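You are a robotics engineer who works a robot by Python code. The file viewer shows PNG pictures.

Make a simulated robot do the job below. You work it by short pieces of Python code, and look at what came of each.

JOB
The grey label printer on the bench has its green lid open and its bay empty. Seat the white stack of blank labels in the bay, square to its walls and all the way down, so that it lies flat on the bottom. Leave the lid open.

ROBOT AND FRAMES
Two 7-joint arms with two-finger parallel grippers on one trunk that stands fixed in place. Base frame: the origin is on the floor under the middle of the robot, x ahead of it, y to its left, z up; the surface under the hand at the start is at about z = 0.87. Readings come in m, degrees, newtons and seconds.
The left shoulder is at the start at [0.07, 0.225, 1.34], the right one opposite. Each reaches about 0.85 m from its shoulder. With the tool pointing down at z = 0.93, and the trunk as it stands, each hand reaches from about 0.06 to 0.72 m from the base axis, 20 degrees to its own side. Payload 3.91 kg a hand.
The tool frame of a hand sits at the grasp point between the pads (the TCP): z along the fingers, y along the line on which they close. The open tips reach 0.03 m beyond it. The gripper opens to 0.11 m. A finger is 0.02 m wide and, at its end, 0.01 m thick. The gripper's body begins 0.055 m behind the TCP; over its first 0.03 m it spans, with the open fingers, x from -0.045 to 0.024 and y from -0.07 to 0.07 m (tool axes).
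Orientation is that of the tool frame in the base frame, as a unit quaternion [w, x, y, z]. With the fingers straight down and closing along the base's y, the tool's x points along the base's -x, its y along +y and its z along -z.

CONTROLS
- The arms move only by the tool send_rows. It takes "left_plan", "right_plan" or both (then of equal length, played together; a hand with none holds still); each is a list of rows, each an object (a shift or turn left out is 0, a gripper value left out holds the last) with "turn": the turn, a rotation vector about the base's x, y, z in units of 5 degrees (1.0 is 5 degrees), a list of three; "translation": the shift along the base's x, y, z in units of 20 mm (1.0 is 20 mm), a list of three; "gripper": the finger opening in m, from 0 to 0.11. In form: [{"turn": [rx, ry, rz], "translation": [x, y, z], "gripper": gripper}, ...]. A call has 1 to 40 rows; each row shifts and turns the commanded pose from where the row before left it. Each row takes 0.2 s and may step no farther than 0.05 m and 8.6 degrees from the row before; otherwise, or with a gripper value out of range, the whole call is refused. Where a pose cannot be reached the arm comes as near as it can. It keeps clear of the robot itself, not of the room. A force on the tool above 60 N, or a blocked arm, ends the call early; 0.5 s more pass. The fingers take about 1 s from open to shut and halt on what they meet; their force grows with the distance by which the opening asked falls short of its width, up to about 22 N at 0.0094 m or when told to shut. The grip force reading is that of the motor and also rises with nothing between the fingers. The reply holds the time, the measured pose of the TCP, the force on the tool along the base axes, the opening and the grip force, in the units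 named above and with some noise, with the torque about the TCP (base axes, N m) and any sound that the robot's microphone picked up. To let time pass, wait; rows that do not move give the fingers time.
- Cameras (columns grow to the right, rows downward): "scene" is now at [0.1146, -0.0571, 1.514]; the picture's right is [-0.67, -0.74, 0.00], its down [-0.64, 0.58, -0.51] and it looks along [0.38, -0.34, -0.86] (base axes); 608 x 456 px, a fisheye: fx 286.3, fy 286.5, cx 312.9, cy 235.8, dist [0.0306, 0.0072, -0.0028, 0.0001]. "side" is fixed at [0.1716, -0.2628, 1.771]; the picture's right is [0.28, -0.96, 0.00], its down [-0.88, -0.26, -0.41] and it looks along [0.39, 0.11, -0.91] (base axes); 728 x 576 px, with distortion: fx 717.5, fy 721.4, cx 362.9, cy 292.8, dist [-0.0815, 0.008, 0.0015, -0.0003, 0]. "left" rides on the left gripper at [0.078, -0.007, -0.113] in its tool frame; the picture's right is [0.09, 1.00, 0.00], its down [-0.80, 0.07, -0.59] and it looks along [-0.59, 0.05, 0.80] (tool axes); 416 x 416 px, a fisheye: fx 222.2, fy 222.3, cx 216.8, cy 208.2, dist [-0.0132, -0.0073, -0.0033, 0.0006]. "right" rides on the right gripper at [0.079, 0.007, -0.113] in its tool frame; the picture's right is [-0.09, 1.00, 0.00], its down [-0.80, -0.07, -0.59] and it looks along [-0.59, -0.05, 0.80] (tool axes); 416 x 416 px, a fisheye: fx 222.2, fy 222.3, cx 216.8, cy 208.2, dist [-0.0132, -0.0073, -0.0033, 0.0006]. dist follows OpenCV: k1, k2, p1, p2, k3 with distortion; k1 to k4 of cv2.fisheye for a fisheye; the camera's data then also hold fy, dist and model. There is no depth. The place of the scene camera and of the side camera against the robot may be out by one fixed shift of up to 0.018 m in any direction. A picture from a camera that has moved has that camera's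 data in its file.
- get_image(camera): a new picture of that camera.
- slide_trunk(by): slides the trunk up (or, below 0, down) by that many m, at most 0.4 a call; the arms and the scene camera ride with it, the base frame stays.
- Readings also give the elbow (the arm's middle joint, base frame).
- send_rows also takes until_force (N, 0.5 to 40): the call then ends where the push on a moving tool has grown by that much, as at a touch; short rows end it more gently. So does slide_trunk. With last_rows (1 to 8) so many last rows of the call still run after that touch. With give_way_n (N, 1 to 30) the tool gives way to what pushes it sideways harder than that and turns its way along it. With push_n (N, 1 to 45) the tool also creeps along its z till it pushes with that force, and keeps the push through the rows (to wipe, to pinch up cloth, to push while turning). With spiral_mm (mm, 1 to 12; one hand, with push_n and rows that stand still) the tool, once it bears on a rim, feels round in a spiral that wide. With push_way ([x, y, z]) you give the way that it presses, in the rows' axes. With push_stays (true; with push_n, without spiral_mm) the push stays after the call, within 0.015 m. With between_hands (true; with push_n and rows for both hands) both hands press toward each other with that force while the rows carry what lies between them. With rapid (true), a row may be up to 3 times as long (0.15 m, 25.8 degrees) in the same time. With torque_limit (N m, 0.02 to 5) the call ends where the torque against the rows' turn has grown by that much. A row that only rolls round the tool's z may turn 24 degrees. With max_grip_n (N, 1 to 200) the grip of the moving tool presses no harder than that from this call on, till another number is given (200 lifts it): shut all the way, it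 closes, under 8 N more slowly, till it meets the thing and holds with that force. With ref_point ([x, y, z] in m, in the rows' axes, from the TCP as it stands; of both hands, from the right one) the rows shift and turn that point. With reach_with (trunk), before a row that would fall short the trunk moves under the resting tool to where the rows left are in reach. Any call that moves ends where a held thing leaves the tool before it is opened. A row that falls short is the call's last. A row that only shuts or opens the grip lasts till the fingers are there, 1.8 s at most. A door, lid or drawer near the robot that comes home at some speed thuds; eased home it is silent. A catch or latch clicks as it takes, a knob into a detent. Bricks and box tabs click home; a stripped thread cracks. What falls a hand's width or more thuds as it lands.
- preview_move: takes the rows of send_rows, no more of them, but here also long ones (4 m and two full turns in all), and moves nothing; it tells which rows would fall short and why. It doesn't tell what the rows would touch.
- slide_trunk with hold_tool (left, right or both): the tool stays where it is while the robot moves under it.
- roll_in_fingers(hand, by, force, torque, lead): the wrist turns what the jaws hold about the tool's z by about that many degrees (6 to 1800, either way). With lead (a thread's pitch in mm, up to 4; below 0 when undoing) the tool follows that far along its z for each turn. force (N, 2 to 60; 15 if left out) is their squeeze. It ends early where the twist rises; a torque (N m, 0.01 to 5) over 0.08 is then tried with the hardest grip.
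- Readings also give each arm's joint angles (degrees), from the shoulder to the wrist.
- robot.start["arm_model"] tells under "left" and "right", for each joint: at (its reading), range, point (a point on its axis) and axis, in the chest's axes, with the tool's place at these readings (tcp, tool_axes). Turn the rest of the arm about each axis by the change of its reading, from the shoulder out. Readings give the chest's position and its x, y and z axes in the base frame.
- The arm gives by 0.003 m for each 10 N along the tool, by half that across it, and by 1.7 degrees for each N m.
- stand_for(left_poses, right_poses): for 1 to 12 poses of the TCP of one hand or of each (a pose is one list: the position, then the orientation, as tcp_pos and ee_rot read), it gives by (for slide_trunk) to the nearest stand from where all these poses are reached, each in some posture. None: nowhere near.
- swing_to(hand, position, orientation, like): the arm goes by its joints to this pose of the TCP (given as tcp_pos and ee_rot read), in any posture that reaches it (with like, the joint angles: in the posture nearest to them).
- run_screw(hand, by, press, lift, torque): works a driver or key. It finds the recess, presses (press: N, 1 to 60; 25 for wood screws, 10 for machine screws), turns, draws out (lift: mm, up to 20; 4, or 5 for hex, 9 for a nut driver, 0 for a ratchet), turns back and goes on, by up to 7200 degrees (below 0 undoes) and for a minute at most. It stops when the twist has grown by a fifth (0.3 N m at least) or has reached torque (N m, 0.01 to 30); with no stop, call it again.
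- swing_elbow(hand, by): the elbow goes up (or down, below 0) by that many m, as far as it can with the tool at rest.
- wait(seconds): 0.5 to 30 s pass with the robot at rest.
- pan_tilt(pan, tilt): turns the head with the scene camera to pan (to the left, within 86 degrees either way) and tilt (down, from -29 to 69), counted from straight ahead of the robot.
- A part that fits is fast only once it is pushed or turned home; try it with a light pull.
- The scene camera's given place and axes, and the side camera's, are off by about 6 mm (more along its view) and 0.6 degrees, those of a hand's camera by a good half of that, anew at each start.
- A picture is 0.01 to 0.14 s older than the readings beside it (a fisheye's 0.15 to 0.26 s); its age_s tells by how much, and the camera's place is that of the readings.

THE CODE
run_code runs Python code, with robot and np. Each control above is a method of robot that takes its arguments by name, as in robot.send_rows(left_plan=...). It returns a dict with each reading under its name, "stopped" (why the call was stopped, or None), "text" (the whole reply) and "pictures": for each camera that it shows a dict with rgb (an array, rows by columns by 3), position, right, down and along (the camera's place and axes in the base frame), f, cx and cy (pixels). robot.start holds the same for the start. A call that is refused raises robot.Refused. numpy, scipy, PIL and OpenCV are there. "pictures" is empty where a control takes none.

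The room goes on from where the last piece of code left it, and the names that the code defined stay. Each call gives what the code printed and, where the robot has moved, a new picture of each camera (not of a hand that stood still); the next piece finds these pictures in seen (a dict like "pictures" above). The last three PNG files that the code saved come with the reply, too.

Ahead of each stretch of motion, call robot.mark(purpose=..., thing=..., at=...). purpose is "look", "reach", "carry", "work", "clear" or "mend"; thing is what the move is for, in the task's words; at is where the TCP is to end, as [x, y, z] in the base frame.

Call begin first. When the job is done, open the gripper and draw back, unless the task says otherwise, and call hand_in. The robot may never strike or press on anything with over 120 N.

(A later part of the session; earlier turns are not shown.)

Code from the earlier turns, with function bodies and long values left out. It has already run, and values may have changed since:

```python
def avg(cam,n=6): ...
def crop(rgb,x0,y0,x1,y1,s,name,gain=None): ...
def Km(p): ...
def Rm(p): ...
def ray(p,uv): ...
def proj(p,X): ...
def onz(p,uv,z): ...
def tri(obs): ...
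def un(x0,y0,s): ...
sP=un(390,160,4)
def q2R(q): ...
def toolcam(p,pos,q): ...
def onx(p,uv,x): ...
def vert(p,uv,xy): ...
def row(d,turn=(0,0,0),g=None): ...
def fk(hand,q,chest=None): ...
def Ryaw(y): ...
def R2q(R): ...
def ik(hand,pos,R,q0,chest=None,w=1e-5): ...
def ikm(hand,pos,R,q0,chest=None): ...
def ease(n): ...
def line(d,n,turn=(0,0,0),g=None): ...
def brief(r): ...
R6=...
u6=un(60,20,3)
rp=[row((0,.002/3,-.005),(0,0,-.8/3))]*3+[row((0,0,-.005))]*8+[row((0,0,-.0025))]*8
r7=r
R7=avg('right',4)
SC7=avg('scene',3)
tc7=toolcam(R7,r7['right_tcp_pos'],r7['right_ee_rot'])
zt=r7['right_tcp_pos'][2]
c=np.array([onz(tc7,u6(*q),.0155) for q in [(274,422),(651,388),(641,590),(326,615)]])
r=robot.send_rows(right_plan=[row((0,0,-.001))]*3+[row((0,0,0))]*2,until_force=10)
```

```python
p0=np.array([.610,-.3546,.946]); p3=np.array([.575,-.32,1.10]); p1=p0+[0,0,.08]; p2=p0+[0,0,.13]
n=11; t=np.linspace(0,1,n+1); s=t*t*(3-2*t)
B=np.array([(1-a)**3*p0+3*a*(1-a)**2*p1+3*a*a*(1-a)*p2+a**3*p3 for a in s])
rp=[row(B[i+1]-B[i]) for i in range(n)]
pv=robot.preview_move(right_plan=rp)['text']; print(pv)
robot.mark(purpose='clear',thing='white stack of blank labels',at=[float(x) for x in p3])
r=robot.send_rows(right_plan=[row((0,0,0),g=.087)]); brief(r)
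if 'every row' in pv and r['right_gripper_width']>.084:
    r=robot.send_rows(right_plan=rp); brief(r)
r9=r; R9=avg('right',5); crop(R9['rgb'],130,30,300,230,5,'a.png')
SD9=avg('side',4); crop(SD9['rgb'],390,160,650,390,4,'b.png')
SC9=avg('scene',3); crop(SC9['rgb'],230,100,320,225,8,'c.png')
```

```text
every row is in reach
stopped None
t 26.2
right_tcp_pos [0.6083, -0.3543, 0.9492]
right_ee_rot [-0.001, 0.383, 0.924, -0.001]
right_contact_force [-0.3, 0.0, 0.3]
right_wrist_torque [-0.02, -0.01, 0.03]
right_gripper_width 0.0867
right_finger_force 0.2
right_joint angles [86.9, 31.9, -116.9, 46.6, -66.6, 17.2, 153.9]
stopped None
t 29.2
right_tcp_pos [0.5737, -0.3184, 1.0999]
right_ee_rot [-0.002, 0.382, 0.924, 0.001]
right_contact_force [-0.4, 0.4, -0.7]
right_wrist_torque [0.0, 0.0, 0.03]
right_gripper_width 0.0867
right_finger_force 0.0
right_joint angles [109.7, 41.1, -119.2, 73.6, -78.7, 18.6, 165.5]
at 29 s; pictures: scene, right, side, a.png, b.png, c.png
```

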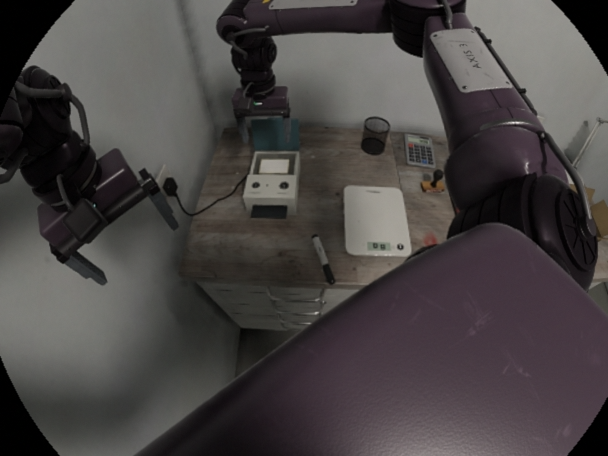

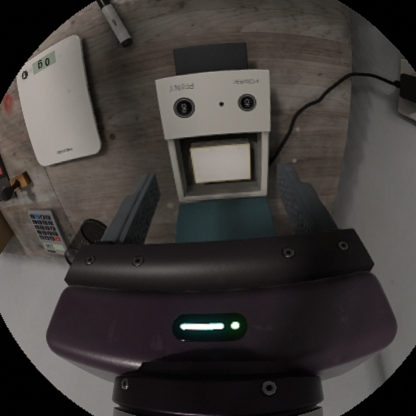

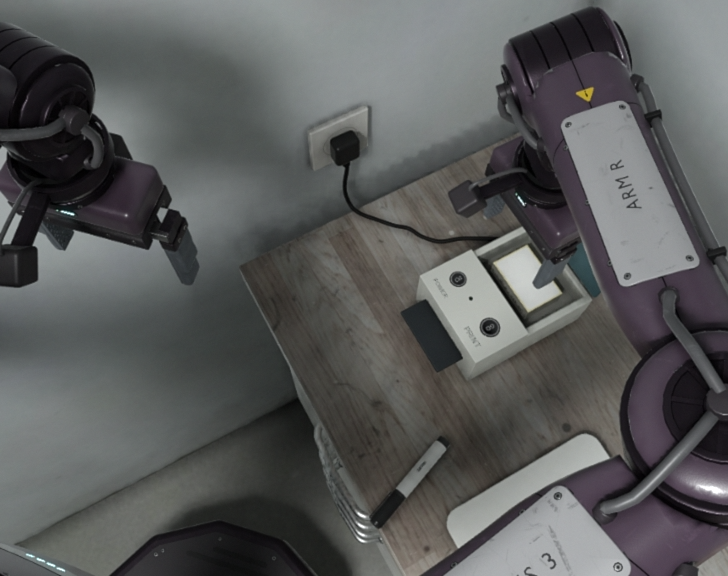

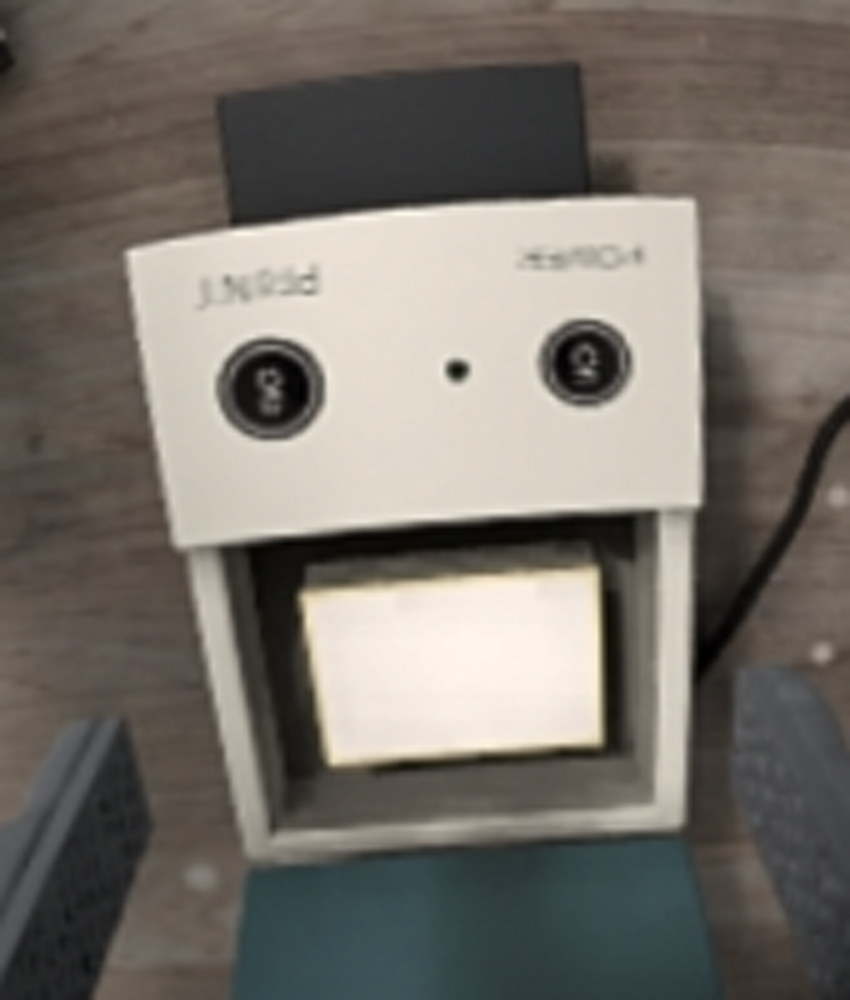

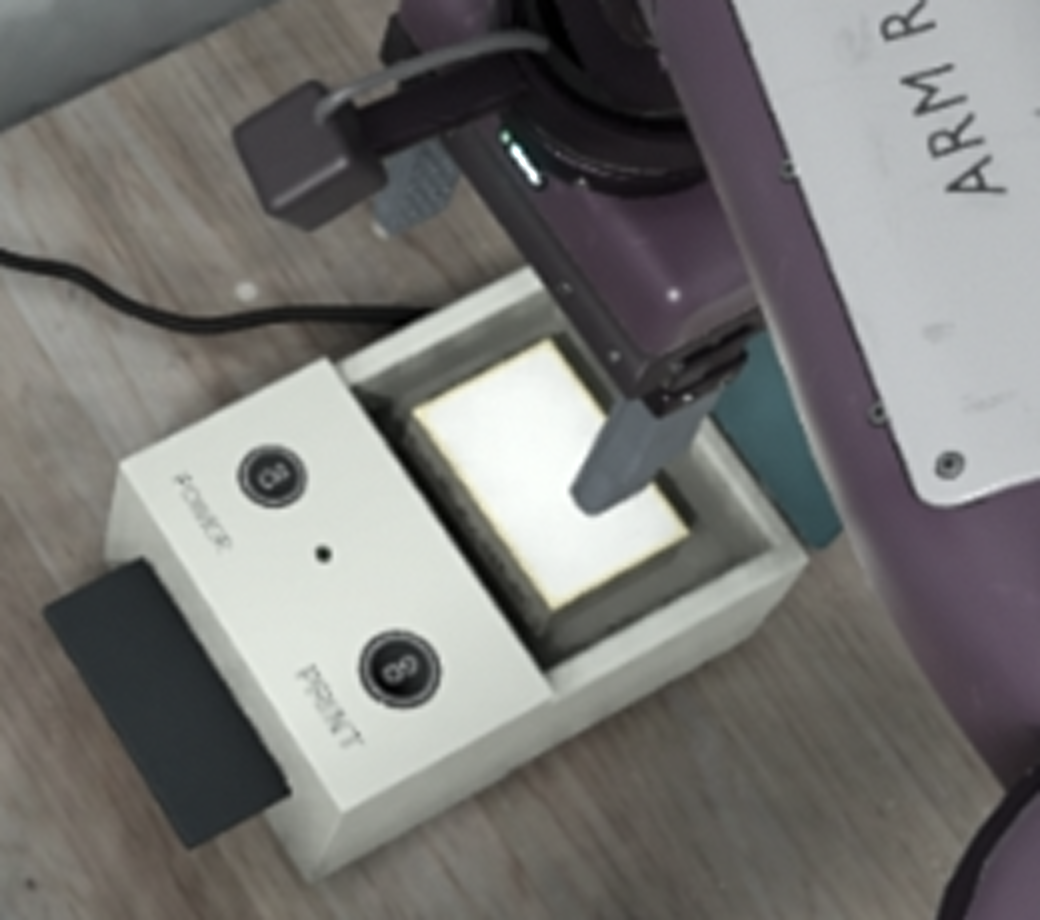

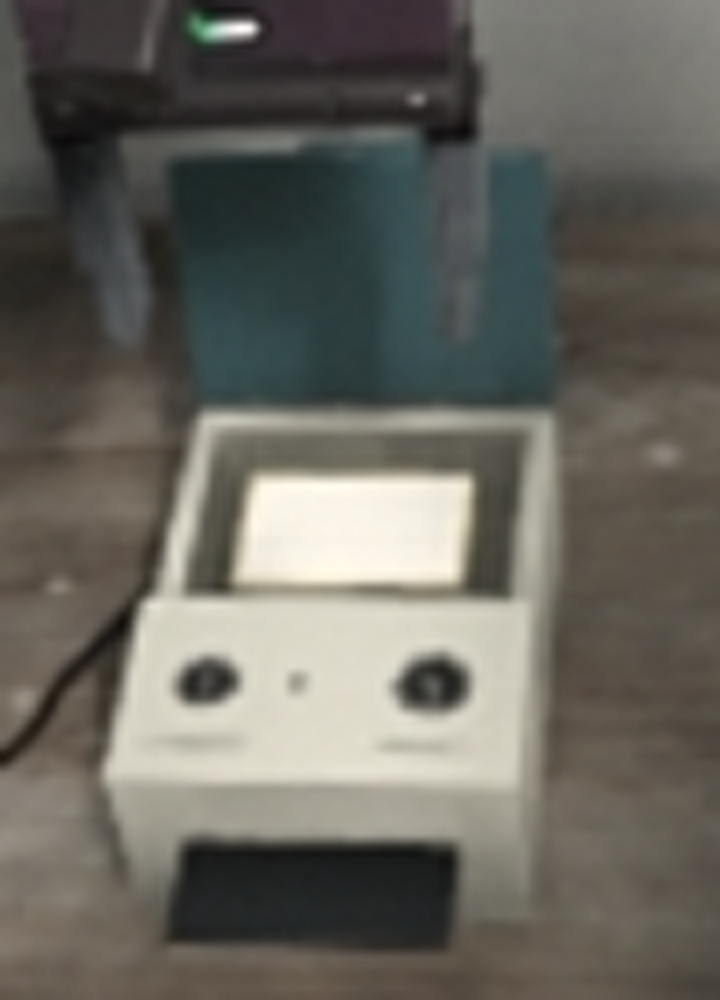

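```python
u9=un(130,30,5); uc=un(230,100,8)
C=np.array([tri([(R9,u9(*a)),(SD9,sP(*b)),(SC9,uc(*c))])[0] for a,b,c in [((299,592),(552,611),(466,588)),((601,565),(411,411),(231,586)),((605,747),(549,337),(249,472)),((328,769),(691,532),(475,472))]])
print(C.round(4))
ang=lambda a,b: round(float(np.degrees(np.arctan2((b-a)[1],(b-a)[0]))),1)
print('side',ang(onz(SD9,sP(552,611),.933),onz(SD9,sP(411,411),.933)),ang(onz(SD9,sP(553,692),.95),onz(SD9,sP(327,358),.95)))
print('hand',ang(onz(R9,u9(299,592),.933),onz(R9,u9(601,565),.933)),ang(onz(R9,u9(175,550),.95),onz(R9,u9(702,506),.95)))
```

```text
[[ 0.5619 -0.366   0.9367]
 [ 0.6172 -0.3074  0.9391]
 [ 0.6556 -0.3449  0.9417]
 [ 0.6006 -0.4031  0.9399]]
side 45.8 44.9
hand 45.7 45.1
at 29 s; pictures: none, as the robot has not moved
```

Request:
hand_in()

```text
Handed in.
```

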